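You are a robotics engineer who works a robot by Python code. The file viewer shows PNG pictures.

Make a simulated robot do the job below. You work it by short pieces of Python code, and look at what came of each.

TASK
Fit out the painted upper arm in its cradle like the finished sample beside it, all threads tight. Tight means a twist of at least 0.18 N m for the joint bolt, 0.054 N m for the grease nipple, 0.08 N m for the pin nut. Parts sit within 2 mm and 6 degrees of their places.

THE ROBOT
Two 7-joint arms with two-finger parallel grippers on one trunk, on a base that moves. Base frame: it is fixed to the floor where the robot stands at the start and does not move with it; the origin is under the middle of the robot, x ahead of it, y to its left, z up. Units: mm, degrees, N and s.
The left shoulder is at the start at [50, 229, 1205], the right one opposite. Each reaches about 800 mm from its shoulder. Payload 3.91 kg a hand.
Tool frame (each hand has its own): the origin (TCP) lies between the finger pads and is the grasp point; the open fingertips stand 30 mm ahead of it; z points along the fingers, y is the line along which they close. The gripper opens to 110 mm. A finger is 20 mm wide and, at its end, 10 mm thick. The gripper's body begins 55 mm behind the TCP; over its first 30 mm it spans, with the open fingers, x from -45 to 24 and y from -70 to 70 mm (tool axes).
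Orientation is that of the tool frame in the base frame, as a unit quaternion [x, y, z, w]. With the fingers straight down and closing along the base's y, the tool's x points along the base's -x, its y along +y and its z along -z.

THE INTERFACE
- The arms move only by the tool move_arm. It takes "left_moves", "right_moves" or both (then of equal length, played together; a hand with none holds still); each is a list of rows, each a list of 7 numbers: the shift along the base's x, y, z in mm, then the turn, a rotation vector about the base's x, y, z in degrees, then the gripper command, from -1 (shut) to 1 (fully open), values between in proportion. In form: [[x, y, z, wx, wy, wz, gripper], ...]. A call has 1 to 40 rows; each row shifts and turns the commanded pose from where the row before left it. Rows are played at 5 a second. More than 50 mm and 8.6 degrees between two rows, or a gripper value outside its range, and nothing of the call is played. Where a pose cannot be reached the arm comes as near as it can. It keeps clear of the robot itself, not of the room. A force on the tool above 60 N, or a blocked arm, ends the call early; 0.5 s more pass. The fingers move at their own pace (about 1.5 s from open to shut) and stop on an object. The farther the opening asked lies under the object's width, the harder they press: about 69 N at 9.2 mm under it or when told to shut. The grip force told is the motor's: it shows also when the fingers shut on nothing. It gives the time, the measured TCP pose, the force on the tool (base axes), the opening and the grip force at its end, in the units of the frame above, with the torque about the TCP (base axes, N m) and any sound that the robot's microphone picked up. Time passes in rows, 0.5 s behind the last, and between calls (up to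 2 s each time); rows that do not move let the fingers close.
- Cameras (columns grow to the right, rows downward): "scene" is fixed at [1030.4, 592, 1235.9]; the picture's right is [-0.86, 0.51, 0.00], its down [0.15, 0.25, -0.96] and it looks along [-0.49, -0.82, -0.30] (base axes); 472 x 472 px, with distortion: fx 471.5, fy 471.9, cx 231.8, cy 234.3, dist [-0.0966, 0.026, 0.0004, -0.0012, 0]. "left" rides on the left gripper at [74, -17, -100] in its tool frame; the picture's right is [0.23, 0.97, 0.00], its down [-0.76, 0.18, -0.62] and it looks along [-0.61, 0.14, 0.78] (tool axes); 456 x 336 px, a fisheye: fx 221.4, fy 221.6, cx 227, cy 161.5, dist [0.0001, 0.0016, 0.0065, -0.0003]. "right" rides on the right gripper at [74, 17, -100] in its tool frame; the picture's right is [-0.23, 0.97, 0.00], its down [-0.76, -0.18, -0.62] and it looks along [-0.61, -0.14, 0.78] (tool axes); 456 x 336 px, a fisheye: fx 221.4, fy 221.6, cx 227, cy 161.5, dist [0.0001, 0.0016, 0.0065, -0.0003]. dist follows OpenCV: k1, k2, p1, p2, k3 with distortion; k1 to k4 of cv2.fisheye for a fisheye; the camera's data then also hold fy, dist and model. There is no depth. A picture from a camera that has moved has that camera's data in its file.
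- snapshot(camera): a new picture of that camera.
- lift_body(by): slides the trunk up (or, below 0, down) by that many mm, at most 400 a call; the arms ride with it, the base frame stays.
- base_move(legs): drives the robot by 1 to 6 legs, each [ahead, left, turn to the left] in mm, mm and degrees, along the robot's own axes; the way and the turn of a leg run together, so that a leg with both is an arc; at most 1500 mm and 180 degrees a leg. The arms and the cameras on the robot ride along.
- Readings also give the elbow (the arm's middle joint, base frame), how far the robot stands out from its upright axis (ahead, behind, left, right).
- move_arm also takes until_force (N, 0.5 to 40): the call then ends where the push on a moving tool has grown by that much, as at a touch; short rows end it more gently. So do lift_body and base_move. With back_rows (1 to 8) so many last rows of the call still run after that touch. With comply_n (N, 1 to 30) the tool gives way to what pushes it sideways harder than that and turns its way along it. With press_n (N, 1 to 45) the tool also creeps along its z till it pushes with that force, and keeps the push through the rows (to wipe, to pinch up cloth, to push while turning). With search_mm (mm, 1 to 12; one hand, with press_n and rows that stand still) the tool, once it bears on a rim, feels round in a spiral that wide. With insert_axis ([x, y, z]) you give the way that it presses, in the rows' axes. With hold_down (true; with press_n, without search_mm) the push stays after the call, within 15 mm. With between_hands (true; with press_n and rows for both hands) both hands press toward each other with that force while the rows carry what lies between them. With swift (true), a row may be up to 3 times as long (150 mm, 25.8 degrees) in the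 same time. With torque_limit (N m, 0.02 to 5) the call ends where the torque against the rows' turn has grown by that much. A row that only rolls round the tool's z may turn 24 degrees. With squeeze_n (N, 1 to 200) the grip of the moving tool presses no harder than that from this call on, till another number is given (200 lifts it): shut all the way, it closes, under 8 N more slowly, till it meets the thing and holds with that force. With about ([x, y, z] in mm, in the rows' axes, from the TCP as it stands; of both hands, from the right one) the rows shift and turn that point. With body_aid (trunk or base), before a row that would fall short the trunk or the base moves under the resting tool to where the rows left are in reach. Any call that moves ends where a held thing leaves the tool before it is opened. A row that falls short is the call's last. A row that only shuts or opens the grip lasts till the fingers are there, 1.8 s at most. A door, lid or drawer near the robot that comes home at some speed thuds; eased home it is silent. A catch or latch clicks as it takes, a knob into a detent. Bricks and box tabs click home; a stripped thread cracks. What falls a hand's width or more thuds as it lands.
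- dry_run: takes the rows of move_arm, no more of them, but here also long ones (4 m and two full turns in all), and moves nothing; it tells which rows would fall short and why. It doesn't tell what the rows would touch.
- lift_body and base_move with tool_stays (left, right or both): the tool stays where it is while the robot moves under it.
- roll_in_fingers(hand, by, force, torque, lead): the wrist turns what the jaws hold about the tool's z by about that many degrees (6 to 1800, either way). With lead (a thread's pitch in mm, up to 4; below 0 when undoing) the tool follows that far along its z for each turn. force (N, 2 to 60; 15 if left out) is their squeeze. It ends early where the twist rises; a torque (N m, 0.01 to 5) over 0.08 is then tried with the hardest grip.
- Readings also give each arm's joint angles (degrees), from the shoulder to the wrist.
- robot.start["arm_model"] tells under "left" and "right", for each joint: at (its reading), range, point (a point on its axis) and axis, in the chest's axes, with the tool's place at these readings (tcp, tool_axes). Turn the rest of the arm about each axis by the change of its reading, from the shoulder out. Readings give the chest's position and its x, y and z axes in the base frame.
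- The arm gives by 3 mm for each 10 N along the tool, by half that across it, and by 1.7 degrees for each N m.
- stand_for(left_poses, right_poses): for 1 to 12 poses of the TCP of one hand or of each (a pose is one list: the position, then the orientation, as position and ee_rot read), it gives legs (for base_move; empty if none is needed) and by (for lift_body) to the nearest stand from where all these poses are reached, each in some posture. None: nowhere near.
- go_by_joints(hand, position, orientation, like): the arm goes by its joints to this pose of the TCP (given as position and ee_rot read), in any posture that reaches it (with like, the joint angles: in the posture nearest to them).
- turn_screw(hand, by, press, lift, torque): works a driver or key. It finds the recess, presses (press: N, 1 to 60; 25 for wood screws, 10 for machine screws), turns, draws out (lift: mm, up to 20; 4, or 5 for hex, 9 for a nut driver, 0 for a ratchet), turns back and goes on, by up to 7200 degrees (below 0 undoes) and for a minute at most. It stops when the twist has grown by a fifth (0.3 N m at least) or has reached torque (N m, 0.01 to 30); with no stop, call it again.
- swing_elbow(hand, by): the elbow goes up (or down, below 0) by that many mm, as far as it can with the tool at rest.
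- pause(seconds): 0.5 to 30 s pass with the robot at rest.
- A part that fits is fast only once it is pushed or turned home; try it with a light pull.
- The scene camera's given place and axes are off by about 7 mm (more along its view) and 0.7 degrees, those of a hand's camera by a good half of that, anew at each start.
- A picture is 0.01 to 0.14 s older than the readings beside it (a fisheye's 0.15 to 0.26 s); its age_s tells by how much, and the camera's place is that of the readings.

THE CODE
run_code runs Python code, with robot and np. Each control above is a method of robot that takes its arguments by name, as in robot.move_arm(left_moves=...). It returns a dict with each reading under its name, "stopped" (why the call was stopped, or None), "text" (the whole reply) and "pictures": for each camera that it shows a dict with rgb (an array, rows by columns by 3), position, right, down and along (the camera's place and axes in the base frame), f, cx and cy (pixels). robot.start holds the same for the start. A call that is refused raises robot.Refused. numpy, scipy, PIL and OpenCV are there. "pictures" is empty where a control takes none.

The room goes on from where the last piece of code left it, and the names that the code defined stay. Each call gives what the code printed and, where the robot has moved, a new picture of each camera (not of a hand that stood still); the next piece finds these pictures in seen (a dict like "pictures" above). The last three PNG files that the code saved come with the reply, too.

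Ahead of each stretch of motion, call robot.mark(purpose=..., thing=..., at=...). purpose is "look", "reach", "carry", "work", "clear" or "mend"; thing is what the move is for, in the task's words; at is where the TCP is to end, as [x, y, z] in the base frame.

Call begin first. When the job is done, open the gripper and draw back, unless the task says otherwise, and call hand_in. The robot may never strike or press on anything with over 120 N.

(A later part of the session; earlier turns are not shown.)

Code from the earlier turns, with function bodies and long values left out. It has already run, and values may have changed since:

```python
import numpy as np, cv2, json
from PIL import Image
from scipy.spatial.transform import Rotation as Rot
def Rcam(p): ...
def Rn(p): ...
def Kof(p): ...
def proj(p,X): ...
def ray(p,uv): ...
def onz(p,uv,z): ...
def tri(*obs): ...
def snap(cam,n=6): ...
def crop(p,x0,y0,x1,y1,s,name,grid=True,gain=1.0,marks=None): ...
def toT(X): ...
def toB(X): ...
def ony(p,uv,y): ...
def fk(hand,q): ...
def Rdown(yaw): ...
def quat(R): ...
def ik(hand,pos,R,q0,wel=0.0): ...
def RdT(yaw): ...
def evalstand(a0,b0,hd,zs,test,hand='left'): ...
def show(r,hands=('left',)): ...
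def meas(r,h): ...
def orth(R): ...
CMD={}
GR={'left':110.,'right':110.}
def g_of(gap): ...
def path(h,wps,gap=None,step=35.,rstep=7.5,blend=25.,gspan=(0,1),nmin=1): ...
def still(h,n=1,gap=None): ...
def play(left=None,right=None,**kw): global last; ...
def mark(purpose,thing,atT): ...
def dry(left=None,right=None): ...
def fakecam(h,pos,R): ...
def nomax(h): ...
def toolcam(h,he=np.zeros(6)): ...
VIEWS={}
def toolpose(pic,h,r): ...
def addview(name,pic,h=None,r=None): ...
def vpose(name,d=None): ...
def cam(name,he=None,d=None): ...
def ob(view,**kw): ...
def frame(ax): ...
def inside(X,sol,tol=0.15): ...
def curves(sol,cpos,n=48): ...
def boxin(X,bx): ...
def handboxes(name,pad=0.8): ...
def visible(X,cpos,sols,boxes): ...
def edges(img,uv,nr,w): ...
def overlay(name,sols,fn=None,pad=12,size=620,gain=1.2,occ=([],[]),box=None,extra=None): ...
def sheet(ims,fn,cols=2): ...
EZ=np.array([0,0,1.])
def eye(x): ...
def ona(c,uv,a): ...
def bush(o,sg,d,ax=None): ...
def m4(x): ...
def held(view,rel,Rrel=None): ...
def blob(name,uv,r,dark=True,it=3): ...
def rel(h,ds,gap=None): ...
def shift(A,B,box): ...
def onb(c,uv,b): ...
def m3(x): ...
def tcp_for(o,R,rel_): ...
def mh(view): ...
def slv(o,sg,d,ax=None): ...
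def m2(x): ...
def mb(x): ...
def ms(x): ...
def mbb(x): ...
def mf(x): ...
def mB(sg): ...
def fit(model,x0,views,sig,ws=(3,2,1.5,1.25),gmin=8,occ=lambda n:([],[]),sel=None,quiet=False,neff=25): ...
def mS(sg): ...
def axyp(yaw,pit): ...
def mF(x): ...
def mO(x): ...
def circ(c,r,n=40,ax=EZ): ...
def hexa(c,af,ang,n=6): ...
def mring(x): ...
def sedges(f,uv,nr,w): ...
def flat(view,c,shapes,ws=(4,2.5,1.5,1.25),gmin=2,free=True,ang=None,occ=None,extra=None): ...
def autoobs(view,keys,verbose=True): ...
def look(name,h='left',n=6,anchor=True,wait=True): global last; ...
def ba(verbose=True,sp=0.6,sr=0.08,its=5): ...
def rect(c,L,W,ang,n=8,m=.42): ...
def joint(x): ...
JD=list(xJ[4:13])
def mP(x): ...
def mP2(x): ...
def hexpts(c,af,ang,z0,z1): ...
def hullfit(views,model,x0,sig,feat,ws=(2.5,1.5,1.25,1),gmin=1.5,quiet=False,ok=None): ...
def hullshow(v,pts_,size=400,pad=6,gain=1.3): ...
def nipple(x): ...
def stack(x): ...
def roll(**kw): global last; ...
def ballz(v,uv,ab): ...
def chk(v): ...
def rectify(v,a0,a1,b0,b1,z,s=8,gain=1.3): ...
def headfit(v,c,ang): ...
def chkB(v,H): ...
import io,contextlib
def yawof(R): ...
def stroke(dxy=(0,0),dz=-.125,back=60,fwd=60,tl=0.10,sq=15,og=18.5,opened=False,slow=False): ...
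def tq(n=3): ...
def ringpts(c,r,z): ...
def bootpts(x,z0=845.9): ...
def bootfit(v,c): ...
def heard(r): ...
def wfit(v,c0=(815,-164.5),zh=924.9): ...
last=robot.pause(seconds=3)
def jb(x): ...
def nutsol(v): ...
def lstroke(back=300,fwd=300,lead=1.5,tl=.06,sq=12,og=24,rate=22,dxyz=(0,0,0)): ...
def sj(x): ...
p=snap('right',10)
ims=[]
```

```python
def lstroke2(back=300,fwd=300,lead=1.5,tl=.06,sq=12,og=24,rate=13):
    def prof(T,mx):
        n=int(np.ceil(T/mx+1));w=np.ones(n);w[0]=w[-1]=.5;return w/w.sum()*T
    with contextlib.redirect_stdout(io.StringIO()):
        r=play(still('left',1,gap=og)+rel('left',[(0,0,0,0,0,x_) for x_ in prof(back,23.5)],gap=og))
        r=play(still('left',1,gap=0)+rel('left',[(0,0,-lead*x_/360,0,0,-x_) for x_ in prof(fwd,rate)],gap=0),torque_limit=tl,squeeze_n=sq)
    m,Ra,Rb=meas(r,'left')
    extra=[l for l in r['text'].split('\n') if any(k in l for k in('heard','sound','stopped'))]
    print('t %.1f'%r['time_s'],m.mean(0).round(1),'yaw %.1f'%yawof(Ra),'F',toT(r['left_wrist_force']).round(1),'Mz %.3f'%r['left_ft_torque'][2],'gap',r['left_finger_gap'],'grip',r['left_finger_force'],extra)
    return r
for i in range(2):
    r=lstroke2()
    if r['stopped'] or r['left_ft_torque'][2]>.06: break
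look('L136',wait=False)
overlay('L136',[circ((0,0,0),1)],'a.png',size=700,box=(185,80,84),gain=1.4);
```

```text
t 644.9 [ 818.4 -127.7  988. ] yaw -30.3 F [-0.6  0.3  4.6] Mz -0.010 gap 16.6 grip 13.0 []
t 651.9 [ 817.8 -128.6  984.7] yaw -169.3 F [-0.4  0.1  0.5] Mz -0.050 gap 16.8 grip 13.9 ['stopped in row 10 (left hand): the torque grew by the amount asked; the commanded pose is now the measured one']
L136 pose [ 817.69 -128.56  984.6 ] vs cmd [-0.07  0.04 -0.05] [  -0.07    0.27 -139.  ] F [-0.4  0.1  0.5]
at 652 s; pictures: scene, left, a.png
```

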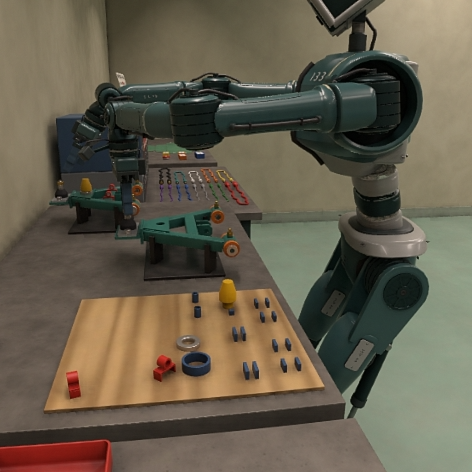

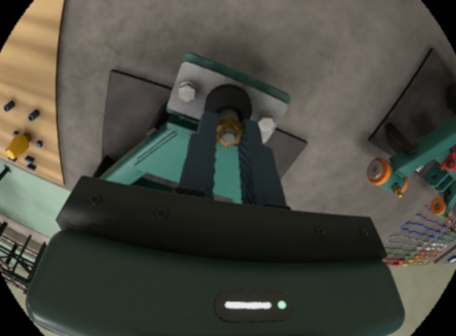

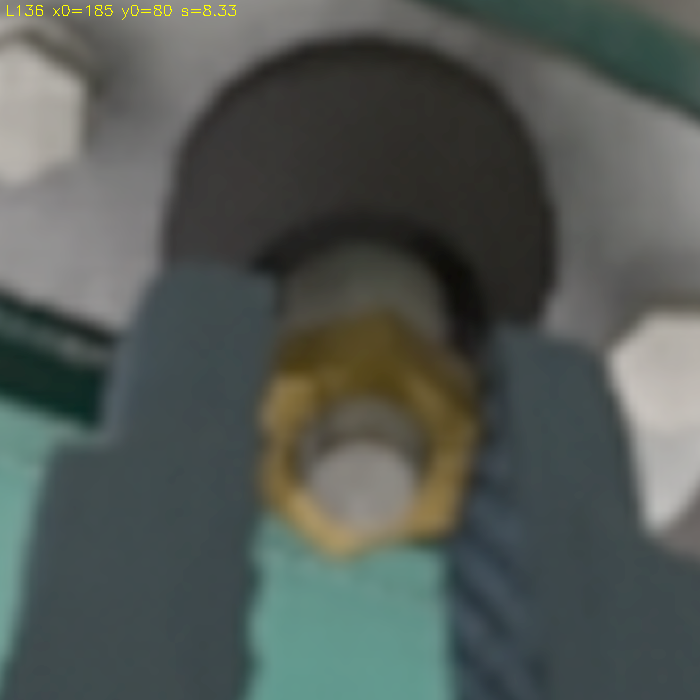

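```python
ms=[robot.pause(seconds=0.5)['left_ft_torque'][2] for i in range(2)];print(ms)
mark('work','tighten the pin nut',[818,-128.3,985])
r=play(rel('left',[(0,0,0,0,0,-1.5)]*24),torque_limit=0.115,squeeze_n=25)
print(heard(r))
look('L137',wait=False)
x=fit(sj,[818.2,-128.3,918.1,90,38.5],['L137'],[3,3,.3,1,3],gmin=4)
overlay('L137',sj(x),'a.png',size=800,pad=6,gain=1.4);
```

```text
[-0.11, -0.07]
t 655.4 stopped: stopped in row 5 (left hand): the torque grew by the amount asked; the commanded pose is now the measured one
  left T [ 817.1 -128.4  983.8] yaw -175.4 z [-0.01  0.   -1.  ] F [0.6 0.6 0.2] M [0.019, 0.008, 0.0] gap 16.1 grip 25.1 q [84.3, 12.3, -86.9, 68.1, -95.7, 90.0, 69.6]
  > left joints allow a turn about the tool's z of: [240.0, -100.0]
  > stopped in row 5 (left hand): the torque grew by the amount asked; the commanded pose is now the measured one
  cmd [ 817.69 -128.56  984.6 ] meas-cmd [[-0.6, 0.2, -0.8], [0.8, -0.1, 0.6]] drot [-0.04 -0.01 29.94]
  re-anchored [ 817.78 -128.52  984.5 ]
[]
L137 pose [ 817.65 -128.3   984.94] vs cmd [-0.13  0.22  0.44] [ 0.03 -0.06 29.99] F [0.6 0.6 0.2]
fit [ 818.21 -128.13  918.25   89.62   37.55] sd [0.16 0.1  0.25 0.44 0.36] n {'L137': 194} med px 0.25
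at 655 s; pictures: scene, left, a.png
```

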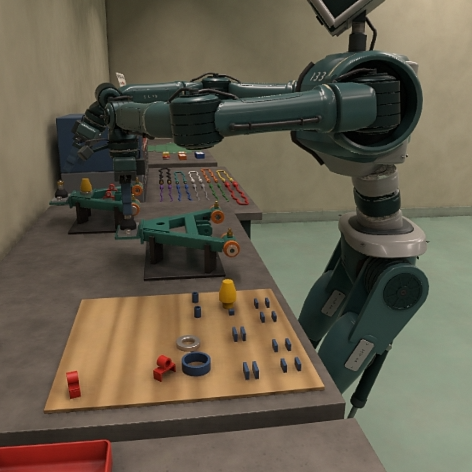

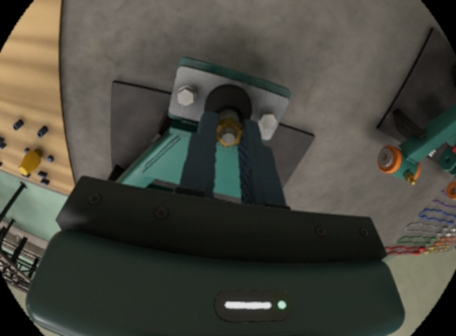

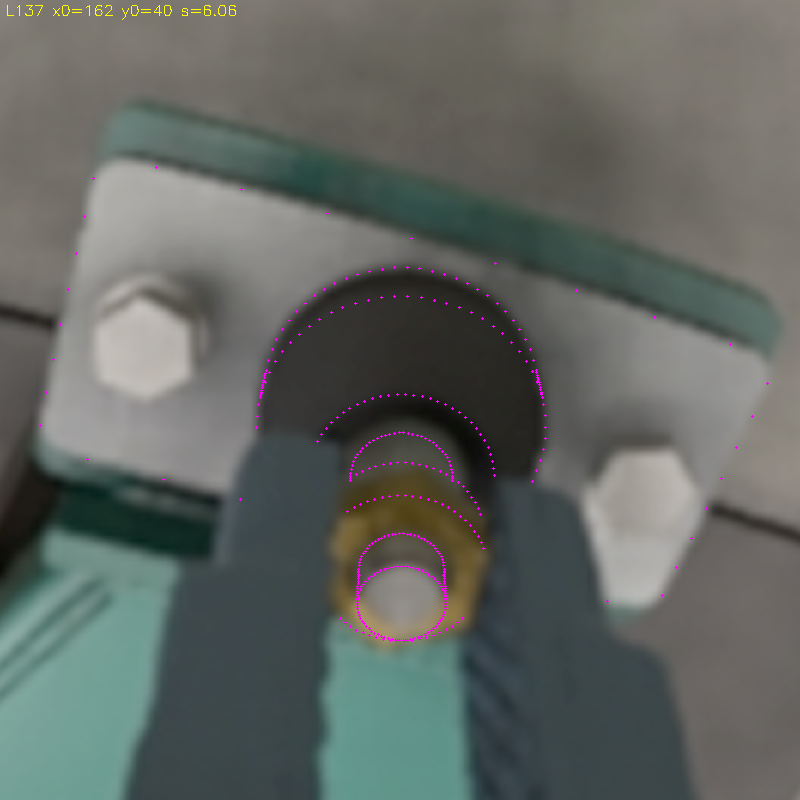

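```python
ms=[robot.pause(seconds=0.5)['left_ft_torque'][2] for i in range(4)];print(ms,np.mean(ms))
tl=float(np.clip(0.115-np.mean(ms),.06,.2));print(tl)
r=play(rel('left',[(0,0,0,0,0,-1.5)]*24),torque_limit=tl)
print(heard(r))
look('L138',wait=False)
ms2=[robot.pause(seconds=0.5)['left_ft_torque'][2] for i in range(2)];print(ms2)
overlay('L138',[circ((0,0,0),1)],'a.png',size=700,box=(170,65,115),gain=1.4);
```

```text
[-0.03, 0.02, 0.01, 0.0] 4.336808689942018e-19
0.115
t 659.6 stopped: stopped in row 3 (left hand): the torque grew by the amount asked; the commanded pose is now the measured one
  left T [ 817.  -128.3  983.8] yaw -176.9 z [-0.  0. -1.] F [1.9 0.3 1.3] M [-0.032, -0.002, -0.1] gap 16.1 grip 26.2 q [84.3, 12.3, -86.9, 68.2, -95.7, 90.0, 68.1]
  > left joints allow a turn about the tool's z of: [240.0, -100.0]
  > stopped in row 3 (left hand): the torque grew by the amount asked; the commanded pose is now the measured one
  cmd [ 817.65 -128.3   984.94] meas-cmd [[-0.6, 0.0, -1.1], [0.4, -0.7, 0.4]] drot [-0.07 -0.06 34.45]
  re-anchored [ 817.57 -128.64  984.56]
[]
L138 pose [ 818.01 -128.22  984.51] vs cmd [ 0.45  0.42 -0.05] [-0.05  0.   34.45] F [1.9 0.3 1.3]
[-0.12, -0.12]
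at 661 s; pictures: scene, a.png
```

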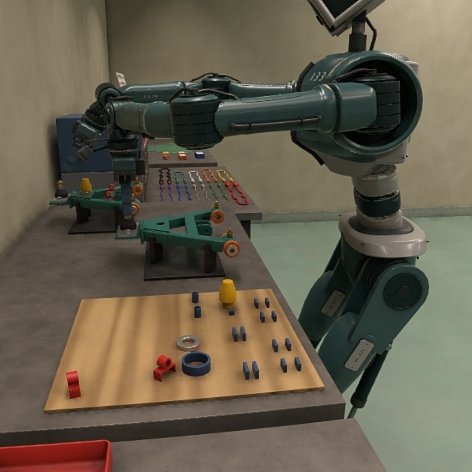

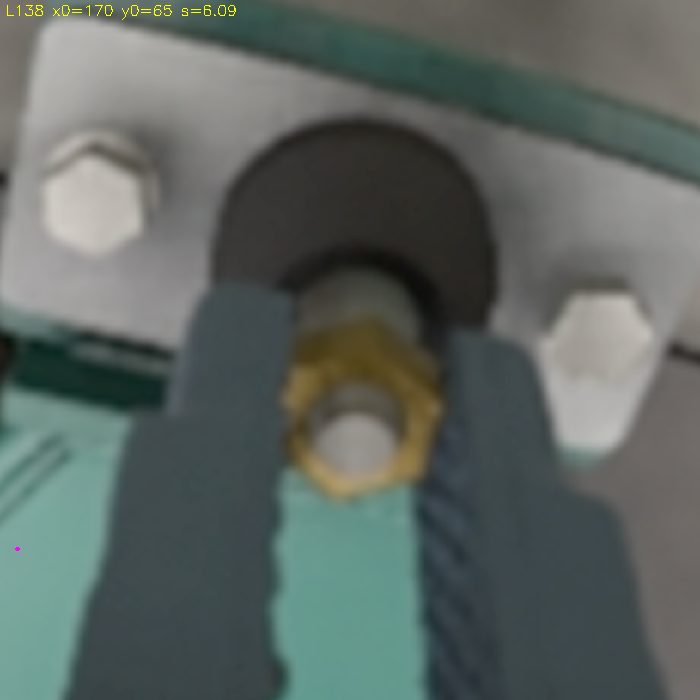

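```python
p=CMD['left'][0];R=RdT(108)
mark('mend','washer that slid out from under the right joint bolt',[817.9,-163.5,948.2])
rows=still('left',1,gap=23);GR['left']=23
rows+=path('left',[(p+[0,0,24],None),((817.9,-163.5,1008),RdT(112)),((817.9,-163.5,985),R),((817.9,-163.5,959),R)],gap=27,gspan=(.3,.6),step=20,blend=8)
t=dry(rows)
if 'every row' in t:
    play(rows)
    look('L139')
    h=flat('L139',[817.9,-163.6,924.9],[('h',12.8,'bright')],ang=18,ws=(2.5,1.5,1.25));P_,R_=vpose('L139');print('head',h['X'],h['ang'],h['size'],'rel',R_.T@(h['X']-P_))
    Image.fromarray(wfit('L139')).save('b.png')
    crop(VIEWS['L139']['pic'],165,70,295,190,7,'a.png',gain=1.2)
```

```text
16 rows; every row is in reach
t 664.9 stopped: None
  left T [ 818.1 -163.4  957. ] yaw 108.1 z [-0.  0. -1.] F [ 1.   0.7 -1. ] M [0.013, -0.005, 0.03] gap 27.0 grip 0.0 q [82.9, 5.3, -89.6, 59.9, -95.9, 86.4, -7.8]
  > left joints allow a turn about the tool's z of: [160.0, -180.0]
  cmd [ 817.9 -163.5  959. ] meas-cmd [[0.2, 0.1, -2.0], [1.2, -0.3, -0.5]] drot [0.1  0.21 0.07]
L139 pose [ 818.35 -163.3   957.42] vs cmd [ 0.45  0.2  -1.58] [0.17 0.17 0.03] F [ 0.8 -0.6  0.2]
head [ 818.46 -162.87  924.9 ] 19.444974965111463 [np.float64(12.91)] rel [-0.26 -0.29 32.52]
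L139 head [ 818.46 -162.87  924.9 ] 19.4 [np.float64(12.91)] washer [ 815.61 -164.64  919.7 ] 0.08 0.375 offset [-2.85 -1.77]
at 665 s; pictures: scene, left, b.png, a.png
```

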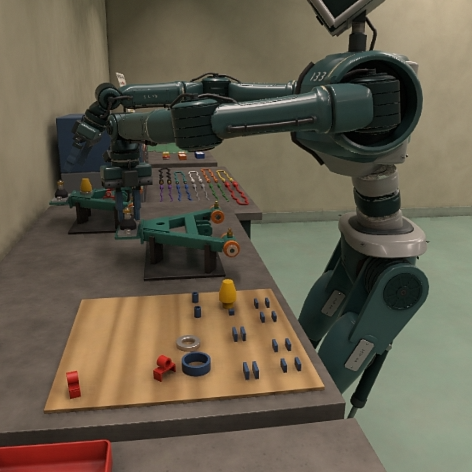

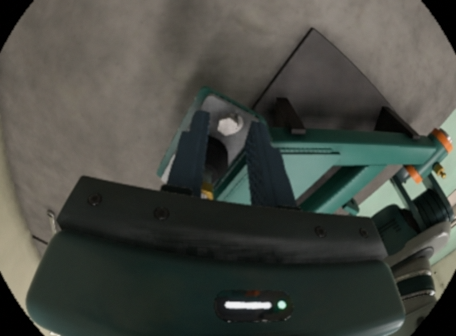

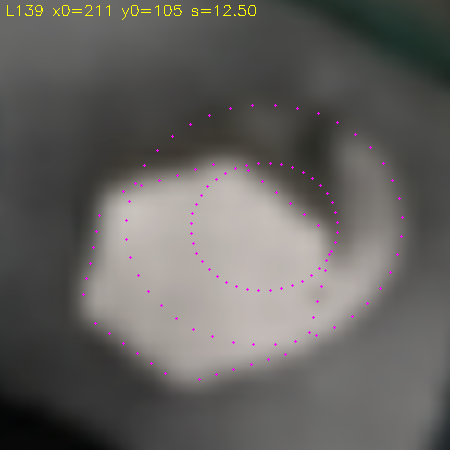

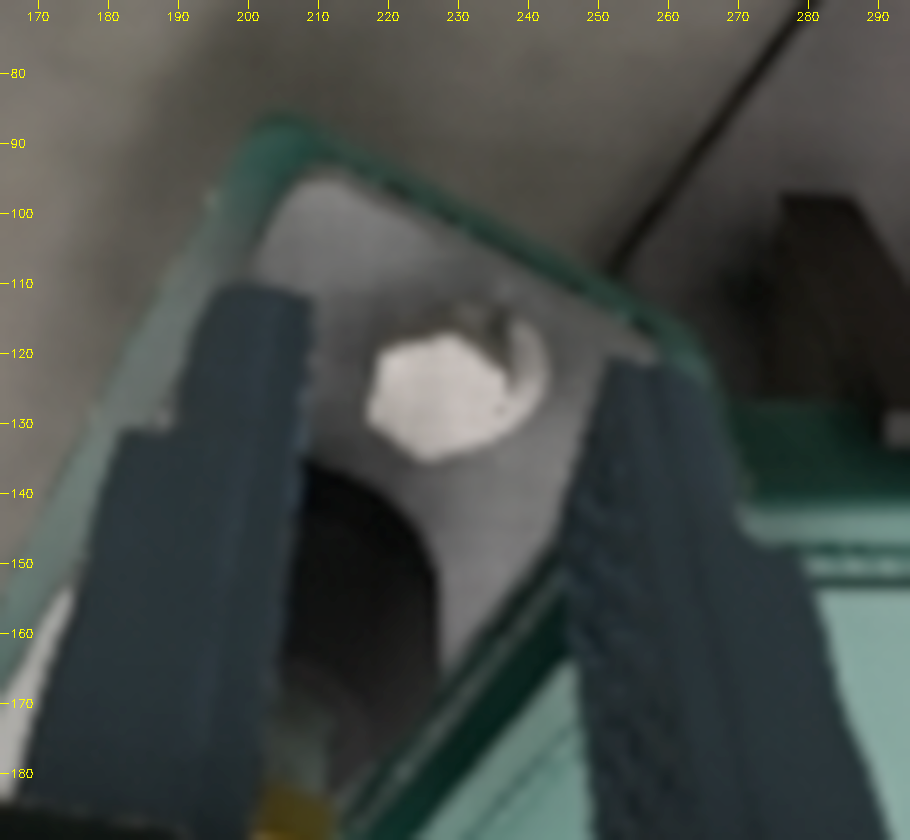

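```python
r=play(rel('left',[(0,0,-4),(0,0,-2.5),(0,0,-1.2),(0,0,-1),(0,0,-1),(0,0,-1),(0,0,-1),(0,0,-1)]),until_force=2)
look('L140')
h=flat('L140',[818.2,-163.2,924.9],[('h',12.8,'bright')],ang=18,ws=(2.5,1.5,1.25));P_,R_=vpose('L140');rl=R_.T@(h['X']-P_);print('head',h['X'],h['ang'],h['size'],'rel',rl)
ims=[overlay('L140',h['mod'],size=600,box=(200,100,60),gain=1.4)]
if r['stopped'] and P_[2]<949.2 and abs(rl[1])<1.3:
    r=play(still('left',3)+still('left',1,gap=0),press_n=2,squeeze_n=7)
    print(heard(r))
    look('L141',wait=False)
    ims.append(overlay('L141',[circ((0,0,0),1)],size=600,box=(200,100,60),gain=1.4))
sheet(ims,'a.png')
```

```text
t 667.5 stopped: stopped in row 8 (left hand): the force on the tool changed by as much as was asked; the commanded pose now lies on the row's line, as far along as the tool got
  left T [ 817.9 -162.7  947.4] yaw 108.1 z [-0.  0. -1.] F [-0.2 -0.8  0.6] M [0.022, -0.002, -0.01] gap 27.0 grip 0.0 q [82.0, 5.2, -90.1, 59.7, -96.4, 85.5, -7.9]
  > left joints allow a turn about the tool's z of: [160.0, -180.0]
  > stopped in row 8 (left hand): the force on the tool changed by as much as was asked; the commanded pose now lies on the row's line, as far along as the tool got
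  cmd [ 818.35 -163.3   944.72] meas-cmd [[-0.4, 0.6, 2.7], [-0.4, -0.5, 3.6]] drot [0.2  0.16 0.15]
  re-anchored [ 817.93 -163.24  947.85]
L140 pose [ 818.43 -162.86  947.78] vs cmd [ 0.49  0.38 -0.07] [0.2  0.16 0.04] F [-0.1 -0.1  0. ]
head [ 818.59 -163.1   924.9 ] 20.89349246614777 [np.float64(12.85)] rel [ 0.37 -0.12 22.88]
t 673.9 stopped: None
  left T [ 816.2 -164.5  947.3] yaw 108.2 z [-0.01 -0.   -1.  ] F [-1.9 -2.5  1.3] M [-0.053, 0.076, -0.02] gap 17.3 grip 8.7 q [81.9, 5.3, -89.9, 59.9, -96.2, 85.4, -7.7]
  > left joints allow a turn about the tool's z of: [160.0, -180.0]
  cmd [ 818.43 -162.86  947.78] meas-cmd [[-2.3, -1.7, -0.5], [-1.8, -2.0, 0.8]] drot [-0.42  0.19  0.19]
  re-anchored [ 816.42 -164.68  947.92]
[]
L141 pose [ 816.74 -164.22  947.83] vs cmd [ 0.33  0.46 -0.09] [-0.38  0.21  0.14] F [-1.9 -2.5  1.3]
at 678 s; pictures: scene, left, a.png
```

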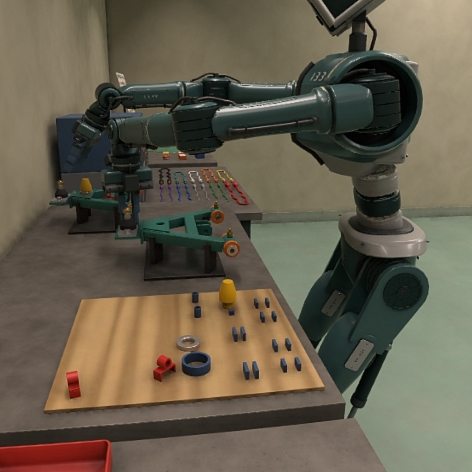

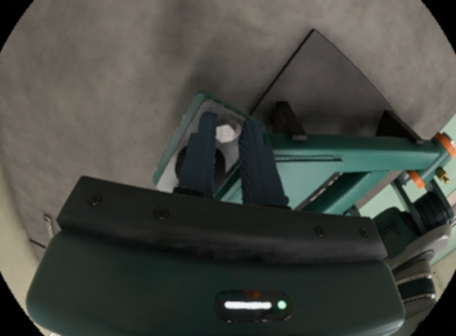

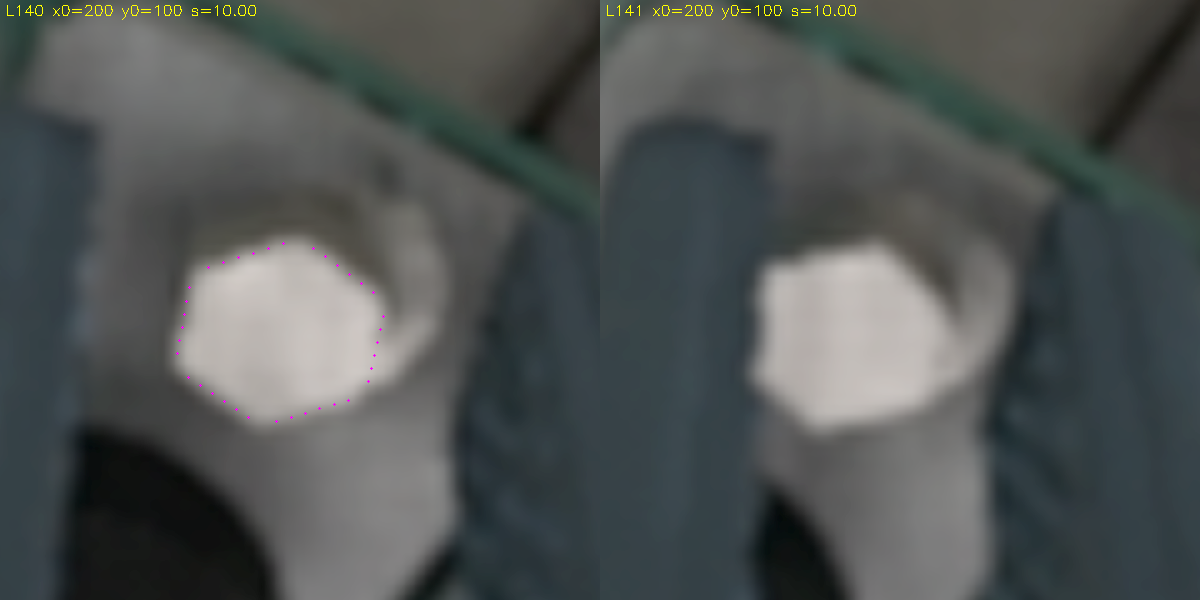

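```python
r=play(still('left',3,gap=0),squeeze_n=22)
print(heard(r))
look('L142',wait=False,anchor=False)
sheet([overlay(v,[circ((0,0,0),1)],size=600,box=(200,100,60),gain=1.4) for v in ['L141','L142']],'a.png')
```

```text
t 680.2 stopped: None
  left T [ 816.1 -164.6  947.3] yaw 107.9 z [-0. -0. -1.] F [-2.  -1.8  0.7] M [-0.058, 0.117, -0.09] gap 16.9 grip 19.0 q [82.0, 5.3, -90.0, 59.9, -96.3, 85.4, -8.0]
  > left joints allow a turn about the tool's z of: [160.0, -180.0]
  cmd [ 816.74 -164.22  947.83] meas-cmd [[-0.7, -0.3, -0.5], [0.7, -0.1, 1.1]] drot [ 0.12 -0.22 -0.28]
[]
L142 pose [ 817.25 -164.09  948.22] vs cmd [0.51 0.12 0.39] [ 0.09 -0.2  -0.31] F [-2.  -1.8  0.7]
at 684 s; pictures: scene, a.png
```

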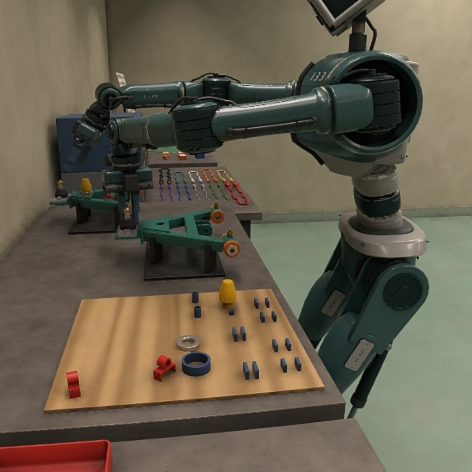

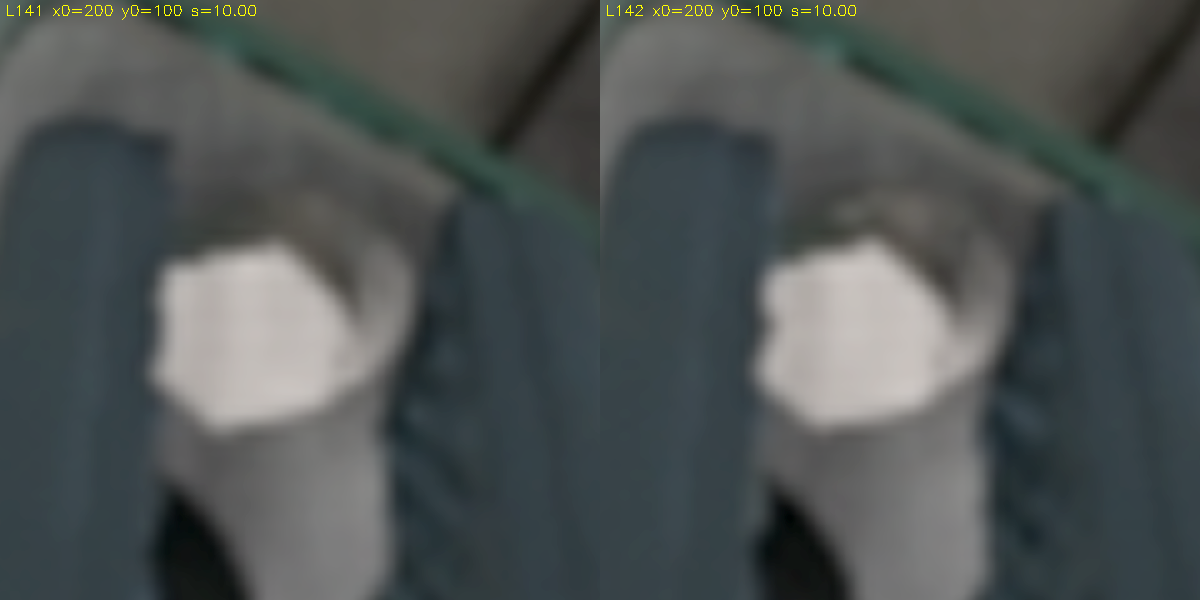

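```python
r=play(rel('left',[(0,0,0,0,0,-.5)],gap=0)+still('left',3,gap=0),squeeze_n=42)
print(heard(r))
look('L143',wait=False,anchor=False)
sheet([overlay(v,[circ((0,0,0),1)],size=600,box=(200,100,60),gain=1.4) for v in ['L142','L143']],'a.png')
```

```text
t 686.9 stopped: None
  left T [ 816.  -164.4  947.3] yaw 107.4 z [-0.  0. -1.] F [-1.6 -1.   2.6] M [-0.122, 0.166, -0.16] gap 16.4 grip 37.8 q [82.0, 5.2, -90.0, 59.9, -96.3, 85.5, -8.5]
  > left joints allow a turn about the tool's z of: [160.0, -180.0]
  cmd [ 816.74 -164.22  947.83] meas-cmd [[-0.7, -0.2, -0.5], [-0.1, -0.7, 1.3]] drot [ 0.27 -0.16 -0.27]
[]
L143 pose [ 816.87 -164.17  948.27] vs cmd [0.13 0.05 0.44] [ 0.24 -0.15 -0.34] F [-1.6 -1.   2.6]
at 691 s; pictures: scene, a.png
```

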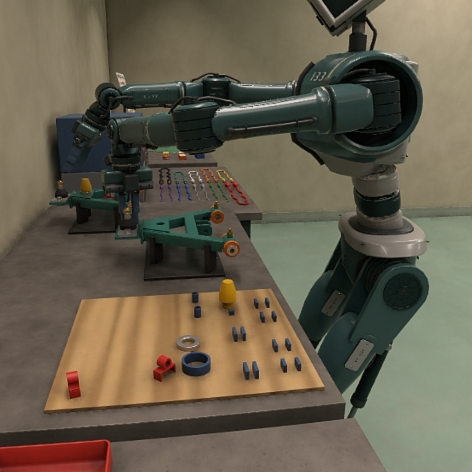

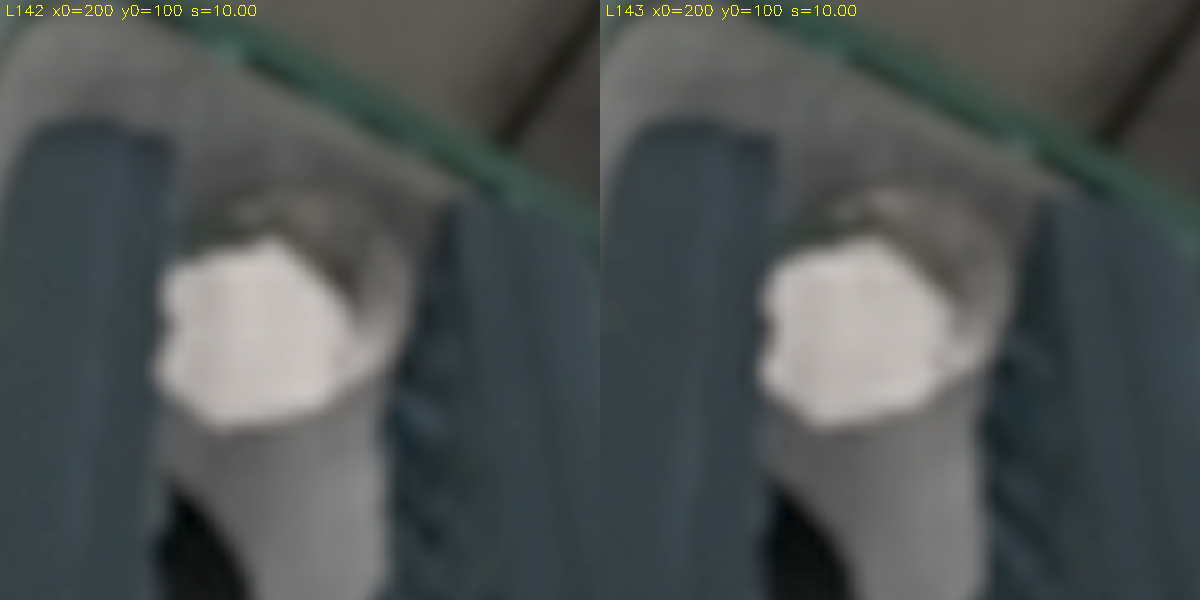

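```python
ims=[]
for v in ['L139','L140','L141','L142','L143']:
    h=flat(v,[818.2,-163.2,924.9],[('h',12.8,'bright')],ang=20,ws=(2.5,1.5,1.25));P_,R_=vpose(v)
    print(v,'ang %.1f'%h['ang'],h['size'],'rel',(R_.T@(h['X']-P_)).round(2),'yaw %.1f'%yawof(R_),round(h['err'],2),h['frac'])
    X=h['X'];im=rectify(v,X[0]-16,X[0]+14,X[1]-15,X[1]+15,919.7,s=13,gain=1.5);ims.append(im[:390,:390])
sheet(ims,'a.png',3)
p=snap('scene',10);addview('S143',p);crop(p,108,190,150,245,16,'b.png',gain=1.3)
```

```text
L139 ang 19.5 [np.float64(12.91)] rel [-0.26 -0.29 32.52] yaw 108.0 0.06 0.8888888888888888
L140 ang 20.9 [np.float64(12.85)] rel [ 0.37 -0.12 22.88] yaw 108.0 0.08 0.9444444444444444
L141 ang 15.1 [np.float64(12.85)] rel [-0.48 -2.31 22.91] yaw 108.2 0.12 0.6944444444444444
L142 ang 15.9 [np.float64(12.92)] rel [-0.65 -2.19 23.31] yaw 107.9 0.11 0.6944444444444444
L143 ang 17.5 [np.float64(13.01)] rel [-0.51 -2.22 23.37] yaw 107.3 0.14 0.7222222222222222
at 698 s; pictures: a.png, b.png
```

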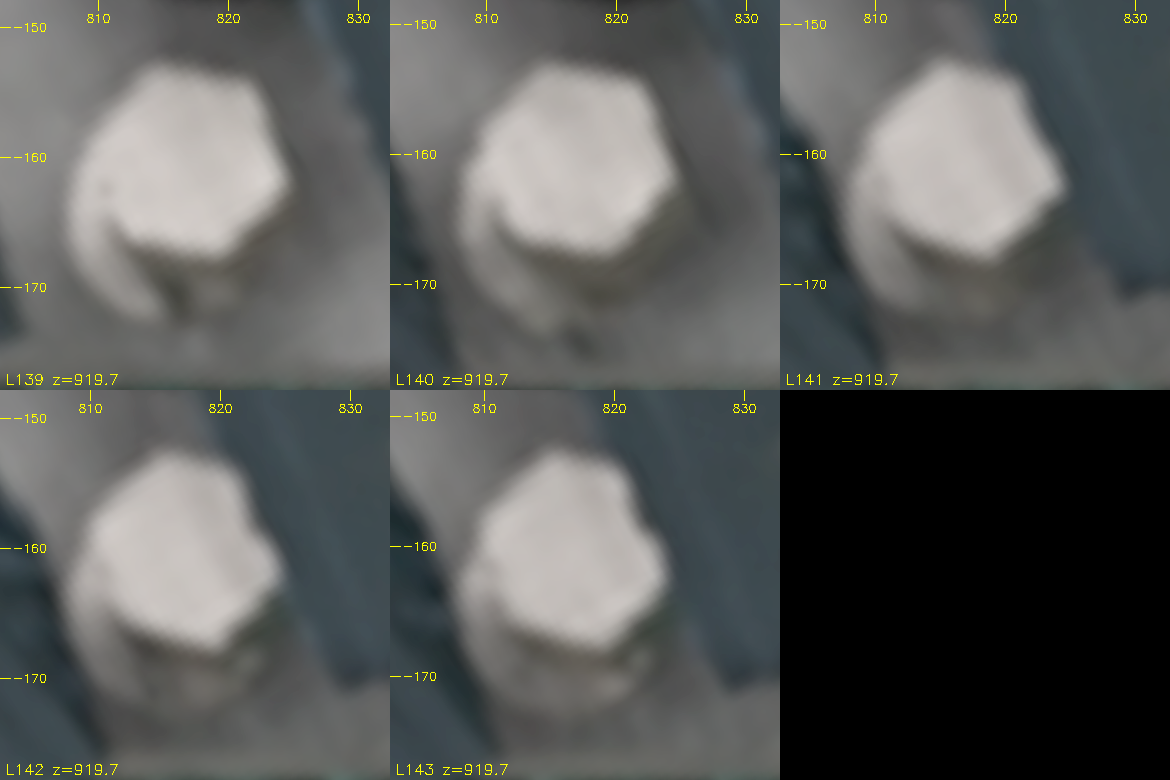

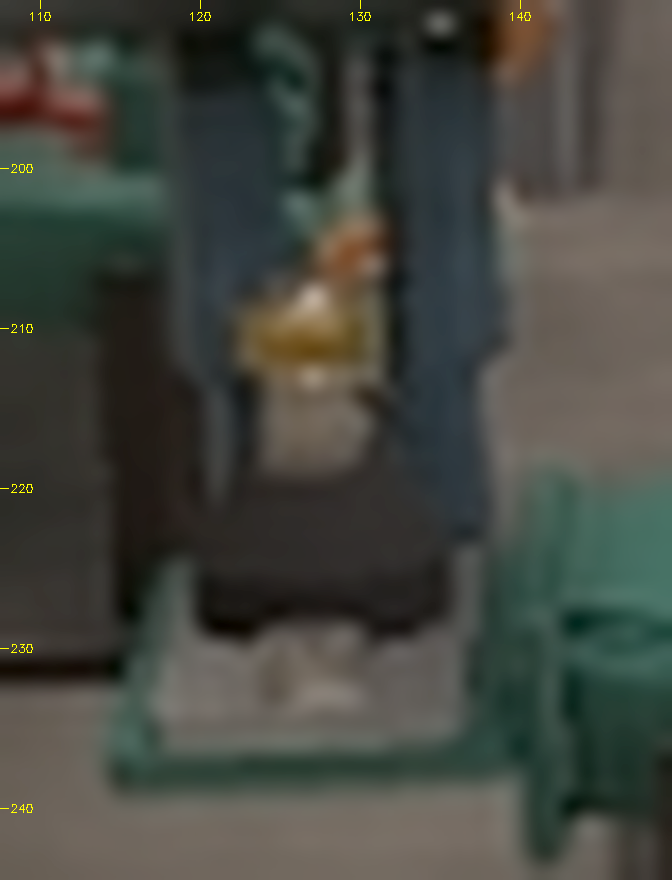

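```python
r=play(still('left',3,gap=0),squeeze_n=200)
print(heard(r))
look('L144',wait=False,anchor=False,n=3)
sheet([overlay(v,[circ((0,0,0),1)],size=600,box=(200,100,60),gain=1.4) for v in ['L143','L144']],'a.png')
```

```text
t 700.3 stopped: None
  left T [ 816.1 -164.1  947.3] yaw 107.3 z [-0.01 -0.   -1.  ] F [-2.5 -1.5  2.3] M [-0.051, 0.152, -0.23] gap 15.9 grip 68.6 q [82.0, 5.2, -89.9, 59.7, -96.1, 85.5, -8.7]
  > left joints allow a turn about the tool's z of: [160.0, -180.0]
  cmd [ 816.74 -164.22  947.83] meas-cmd [[-0.6, 0.1, -0.5], [0.2, -0.7, 1.6]] drot [ 0.11  0.04 -0.43]
[]
L144 pose [ 816.51 -163.88  948.24] vs cmd [-0.24  0.34  0.41] [ 0.05  0.07 -0.4 ] F [-2.5 -1.5  2.3]
at 702 s; pictures: scene, a.png
```

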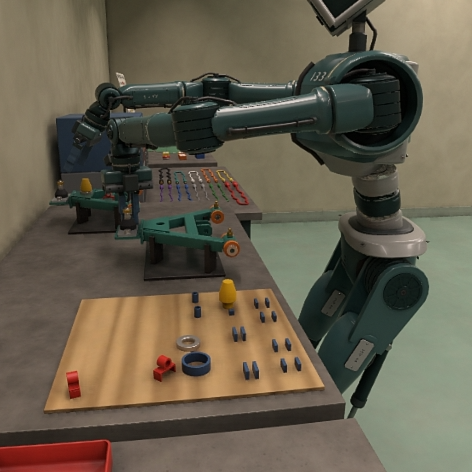

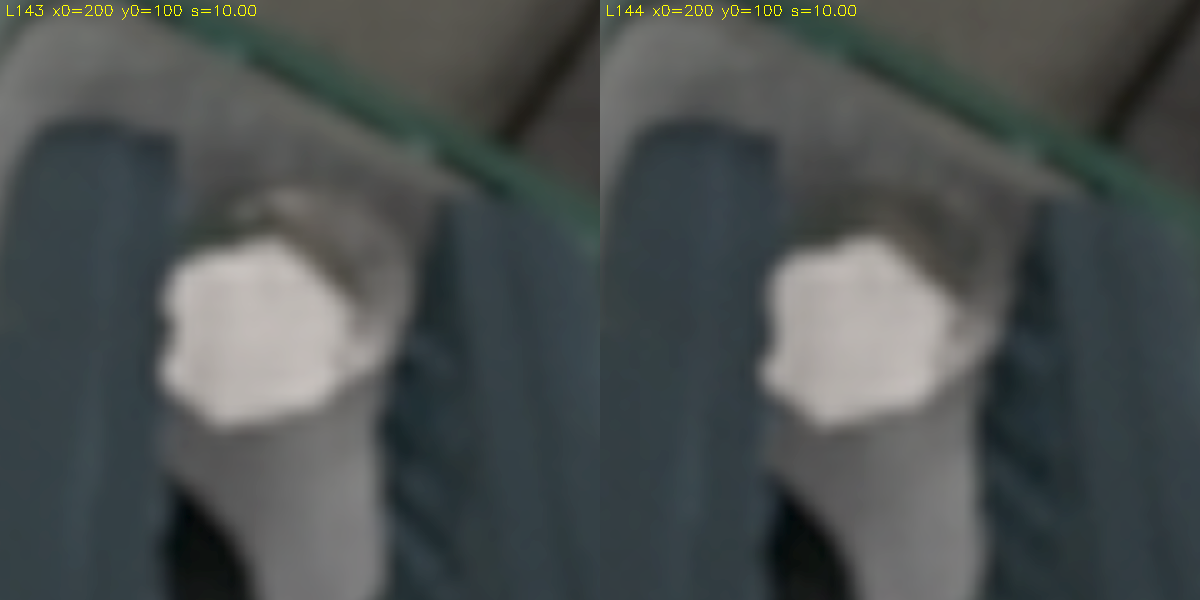

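```python
mark('mend','slacken the right joint bolt to free its washer',[818.8,-166,951])
r=play(still('left',1,gap=21)+rel('left',[(1.9,-2.2,3.2,0,0,1.5)],gap=21))
look('L145')
def headrel(v,ang=19,zh=924.9):
    h=flat(v,[818.2,-163.2,zh],[('h',12.8,'bright')],ang=ang,ws=(3,2.5,1.5,1.25));P_,R_=vpose(v);rl=R_.T@(h['X']-P_)
    print(v,'head',h['X'].round(2),'ang %.1f'%h['ang'],h['size'],'rel',rl.round(2),'yaw %.1f'%yawof(R_),round(h['err'],2),round(h['frac'],2));return h,rl
h,rl=headrel('L145')
X=h['X'];sheet([rectify(v,c[0]-17,c[0]+15,c[1]-16,c[1]+16,919.7,s=16,gain=1.5)[:510,:510] for v,c in (('L140',(818.59,-163.1)),('L145',X))],'a.png')
```

```text
t 704.2 stopped: None
  left T [ 820.1 -165.8  951.7] yaw 109.1 z [-0.  0. -1.] F [ 0.2 -1.5  0.1] M [0.004, -0.009, 0.0] gap 20.7 grip 0.0 q [82.3, 4.4, -89.9, 58.4, -96.3, 85.8, -7.3]
  > left joints allow a turn about the tool's z of: [160.0, -180.0]
  cmd [ 818.64 -166.42  951.03] meas-cmd [[1.4, 0.6, 0.7], [1.7, -0.2, 0.5]] drot [ 0.39 -0.21 -0.06]
L145 pose [ 820.12 -165.94  952.47] vs cmd [1.48 0.48 1.44] [ 0.37 -0.3  -0.12] F [-0.2  0.3  0. ]
L145 head [ 818.31 -161.95  924.9 ] ang 16.4 [np.float64(13.05)] rel [-4.27  0.4  27.59] yaw 109.1 0.09 0.94
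at 705 s; pictures: scene, left, a.png
```

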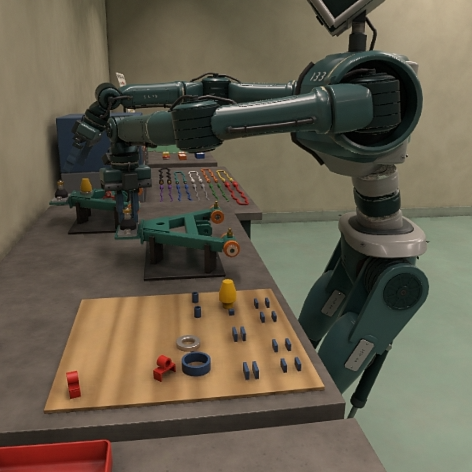

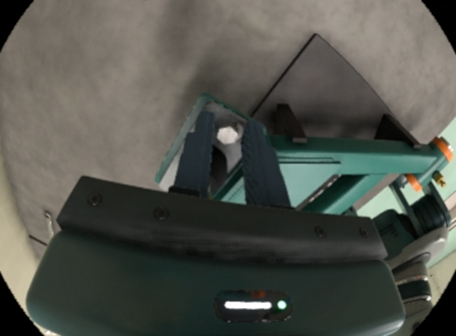

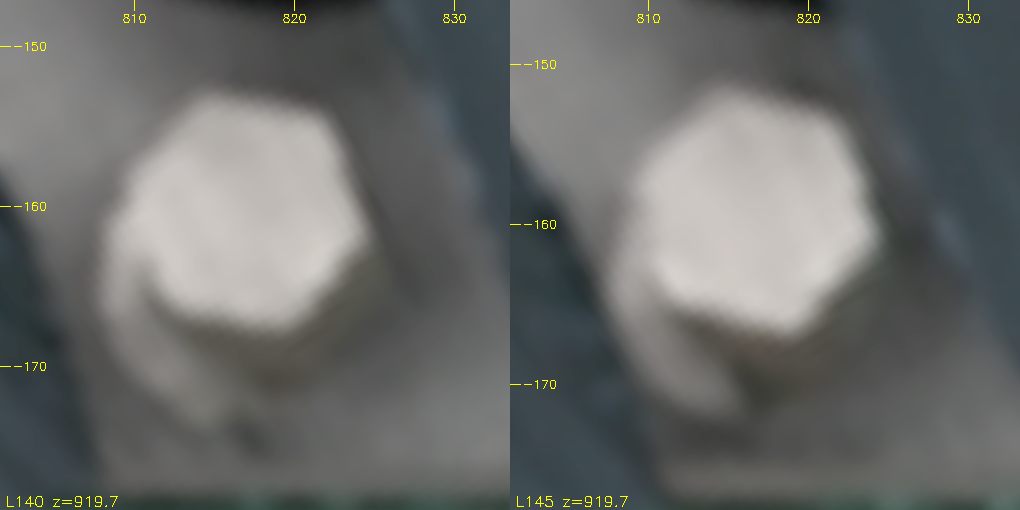

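```python
def arc(c,angs,gap=None,dz=0):
    p=CMD['left'][0].copy();ds=[]
    for a in angs:
        q=np.r_[c[:2],p[2]]+Rot.from_euler('z',a,degrees=True).apply(p-np.r_[c[:2],p[2]]);ds.append(tuple(q-p+[0,0,dz/len(angs)])+(0,0,a));p=q
    return rel('left',ds,gap=gap)
r=play(rel('left',[(0,0,-1.3,0,0,-1.2),(0,0,0)])+still('left',1,gap=0),squeeze_n=35)
look('L146',wait=False,n=4)
h,rl=headrel('L146')
if r['left_finger_gap']<12.8:
    c=held('L146',np.array([rl[0],0,rl[2]]))
    r=play(arc(c,[3,3,3,3,3,3,3,3]),torque_limit=0.45)
    print(heard(r))
    look('L147',n=4)
    h2,rl=headrel('L147',ang=42)
    sheet([rectify(v,c[0]-17,c[0]+15,c[1]-16,c[1]+16,919.7,s=16,gain=1.5)[:510,:510] for v,c in (('L146',h['X']),('L147',h2['X']))],'a.png')
```

```text
t 706.0 stopped: None
  left T [ 819.1 -166.   950.9] yaw 108.1 z [-0.    0.01 -1.  ] F [-0.6 -0.4 -0.1] M [0.019, -0.046, -0.07] gap 11.9 grip 32.5 q [82.3, 4.4, -90.0, 58.5, -96.3, 85.8, -8.4]
  > left joints allow a turn about the tool's z of: [160.0, -180.0]
  cmd [ 820.12 -165.94  951.17] meas-cmd [[-1.1, -0.1, -0.3], [-0.2, -0.7, -0.0]] drot [0.17 0.15 0.2 ]
L146 pose [ 819.76 -165.86  950.59] vs cmd [-0.37  0.07 -0.58] [0.12 0.06 0.11] F [-0.6 -0.4 -0.1]
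L146 head [ 818.62 -162.35  924.9 ] ang 16.5 [np.float64(13.04)] rel [-3.54 -0.01 25.71] yaw 108.0 0.09 0.47
t 708.8 stopped: None
  left T [ 820.4 -165.2  950.3] yaw 131.8 z [ 0. -0. -1.] F [ 0.9 -3.   0.6] M [-0.077, -0.075, -0.05] gap 13.4 grip 37.7 q [81.9, 4.8, -89.3, 58.9, -97.0, 85.6, 15.4]
  > left joints allow a turn about the tool's z of: [180.0, -160.0]
  cmd [ 821.08 -165.09  950.59] meas-cmd [[-0.7, -0.1, -0.3], [0.1, -1.2, 0.2]] drot [-0.19 -0.36 -0.04]
[]
L147 pose [ 820.84 -165.05  950.69] vs cmd [-0.24  0.04  0.1 ] [-0.24 -0.31  0.08] F [ 0.6 -3.   2.3]
L147 head [ 817.96 -162.12  924.9 ] ang 19.2 [np.float64(13.17)] rel [-4.2   0.21 25.77] yaw 131.9 0.09 0.56
at 712 s; pictures: scene, left, a.png
```

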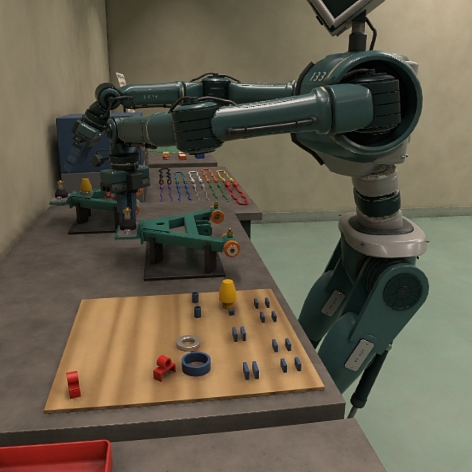

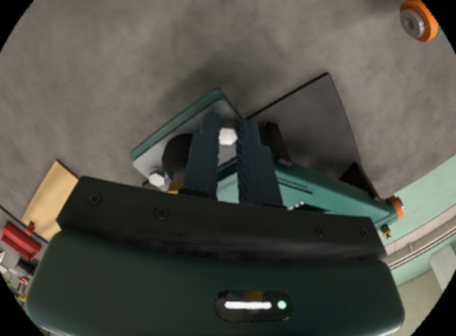

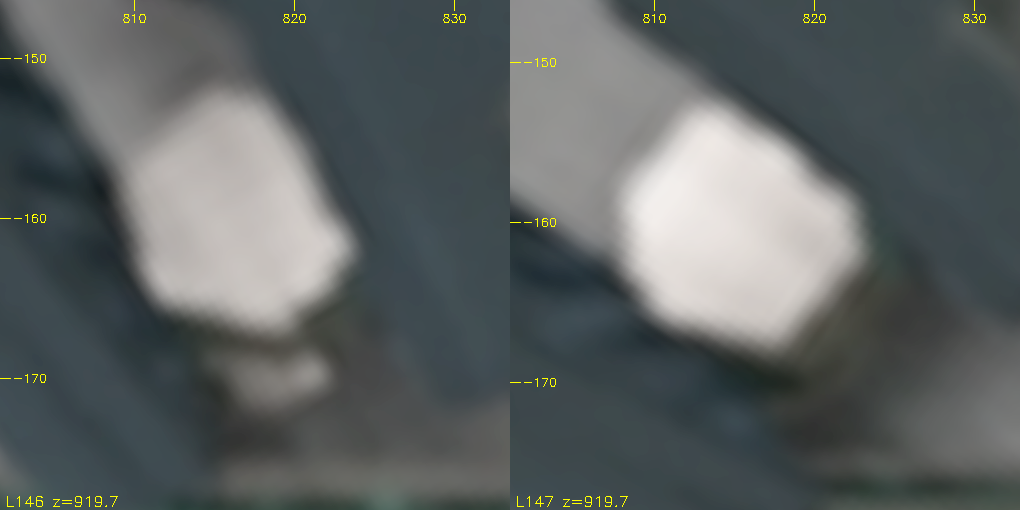

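```python
c=held('L147',np.array([-4.2,0,25.8]))
r=play(still('left',1,gap=19)+arc(c,[-8,-8,-8],gap=19)+still('left',1,gap=19))
look('L148',n=4);h,rl=headrel('L148')
if abs(rl[1])<1.3 and 24.3<rl[2]<27:
    r=play(still('left',1,gap=0),squeeze_n=200)
    look('L149',n=3,wait=False);h,rl=headrel('L149')
    c=held('L149',np.array([rl[0],0,rl[2]]))
    for k in range(3):
        r=play(arc(c,[2,2,2,2]),torque_limit=0.7);print(heard(r))
        if r['stopped'] or r['left_finger_gap']>12.3: break
    look('L150',n=3,wait=False)
    h2,rl=headrel('L150',ang=yawof(CMD['left'][1])-95)
    sheet([rectify(v,c[0]-17,c[0]+15,c[1]-16,c[1]+16,919.7,s=16,gain=1.5)[:510,:510] for v,c in (('L148',h['X']),('L150',h2['X']))],'a.png')
```

```text
t 715.7 stopped: None
  left T [ 820.  -165.9  949.8] yaw 107.7 z [-0. -0. -1.] F [ 0.2  0.4 -0.2] M [-0.024, -0.021, 0.0] gap 19.2 grip 0.1 q [82.2, 4.7, -90.0, 58.7, -96.2, 85.5, -8.7]
  > left joints allow a turn about the tool's z of: [160.0, -180.0]
  cmd [ 819.35 -165.9   950.69] meas-cmd [[0.6, 0.0, -0.9], [1.0, 0.3, -0.5]] drot [ 0.11  0.27 -0.21]
L148 pose [ 819.88 -165.59  949.94] vs cmd [ 0.53  0.31 -0.75] [ 0.13  0.26 -0.1 ] F [ 0.2  0.6 -0.3]
L148 head [ 818.6  -162.48  924.9 ] ang 20.2 [np.float64(12.95)] rel [-3.35  0.21 25.04] yaw 107.9 0.07 1.0
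t 716.8 stopped: None
  left T [ 819.9 -165.8  949.8] yaw 107.7 z [-0. -0. -1.] F [-0.6  0.4  1.6] M [-0.063, -0.004, 0.01] gap 11.5 grip 68.7 q [82.2, 4.7, -90.0, 58.8, -96.2, 85.5, -8.6]
  > left joints allow a turn about the tool's z of: [160.0, -180.0]
  cmd [ 819.88 -165.59  949.94] meas-cmd [[0.0, -0.2, -0.1], [-0.1, -0.4, 0.3]] drot [-0.02  0.01 -0.11]
L149 pose [ 819.77 -165.63  949.88] vs cmd [-0.11 -0.04 -0.07] [ 0.    0.   -0.07] F [-0.6  0.4  1.6]
L149 head [ 818.65 -162.63  924.9 ] ang 18.8 [np.float64(12.97)] rel [-3.19  0.09 24.98] yaw 107.8 0.11 0.42
t 717.9 stopped: None
  left T [ 820.2 -165.8  949.8] yaw 115.4 z [-0. -0. -1.] F [-2.7 -0.5  0.2] M [-0.069, -0.017, -0.14] gap 11.5 grip 68.5 q [82.2, 4.6, -89.9, 58.6, -96.3, 85.6, -1.1]
  > left joints allow a turn about the tool's z of: [170.0, -170.0]
  cmd [ 820.19 -165.45  949.88] meas-cmd [[0.1, -0.3, -0.1], [0.1, -0.6, 0.8]] drot [-0.01  0.01 -0.41]
[]
t 719.0 stopped: None
  left T [ 820.  -165.2  948.4] yaw 124.0 z [-0.  0. -1.] F [ 0.2 -0.   0.3] M [-0.03, 0.02, -0.05] gap 11.5 grip 69.2 q [82.1, 4.7, -89.7, 58.6, -96.5, 85.7, 7.4]
  > left joints allow a turn about the tool's z of: [180.0, -160.0]
  cmd [ 820.57 -165.22  949.88] meas-cmd [[-0.6, 0.0, -1.5], [0.4, -0.0, 0.8]] drot [ 0.11 -0.02  0.12]
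[]
t 720.0 stopped: None
  left T [ 820.3 -165.   948.5] yaw 131.8 z [-0. -0. -1.] F [ 0.9 -2.5  0.1] M [0.024, -0.033, -0.05] gap 11.5 grip 69.1 q [82.0, 4.8, -89.5, 58.7, -96.7, 85.7, 15.2]
  > left joints allow a turn about the tool's z of: [180.0, -160.0]
  cmd [ 820.92 -164.94  949.88] meas-cmd [[-0.6, -0.0, -1.4], [0.6, -0.3, 0.7]] drot [-0.02 -0.09 -0.02]
[]
L150 pose [ 821.12 -164.61  949.51] vs cmd [ 0.21  0.34 -0.37] [-0.   -0.08 -0.02] F [ 0.9 -2.5  0.1]
L150 head [ 819.02 -162.34  924.9 ] ang 42.7 [np.float64(12.88)] rel [-3.11  0.02 24.6 ] yaw 131.8 0.06 0.47
at 720 s; pictures: scene, a.png
```

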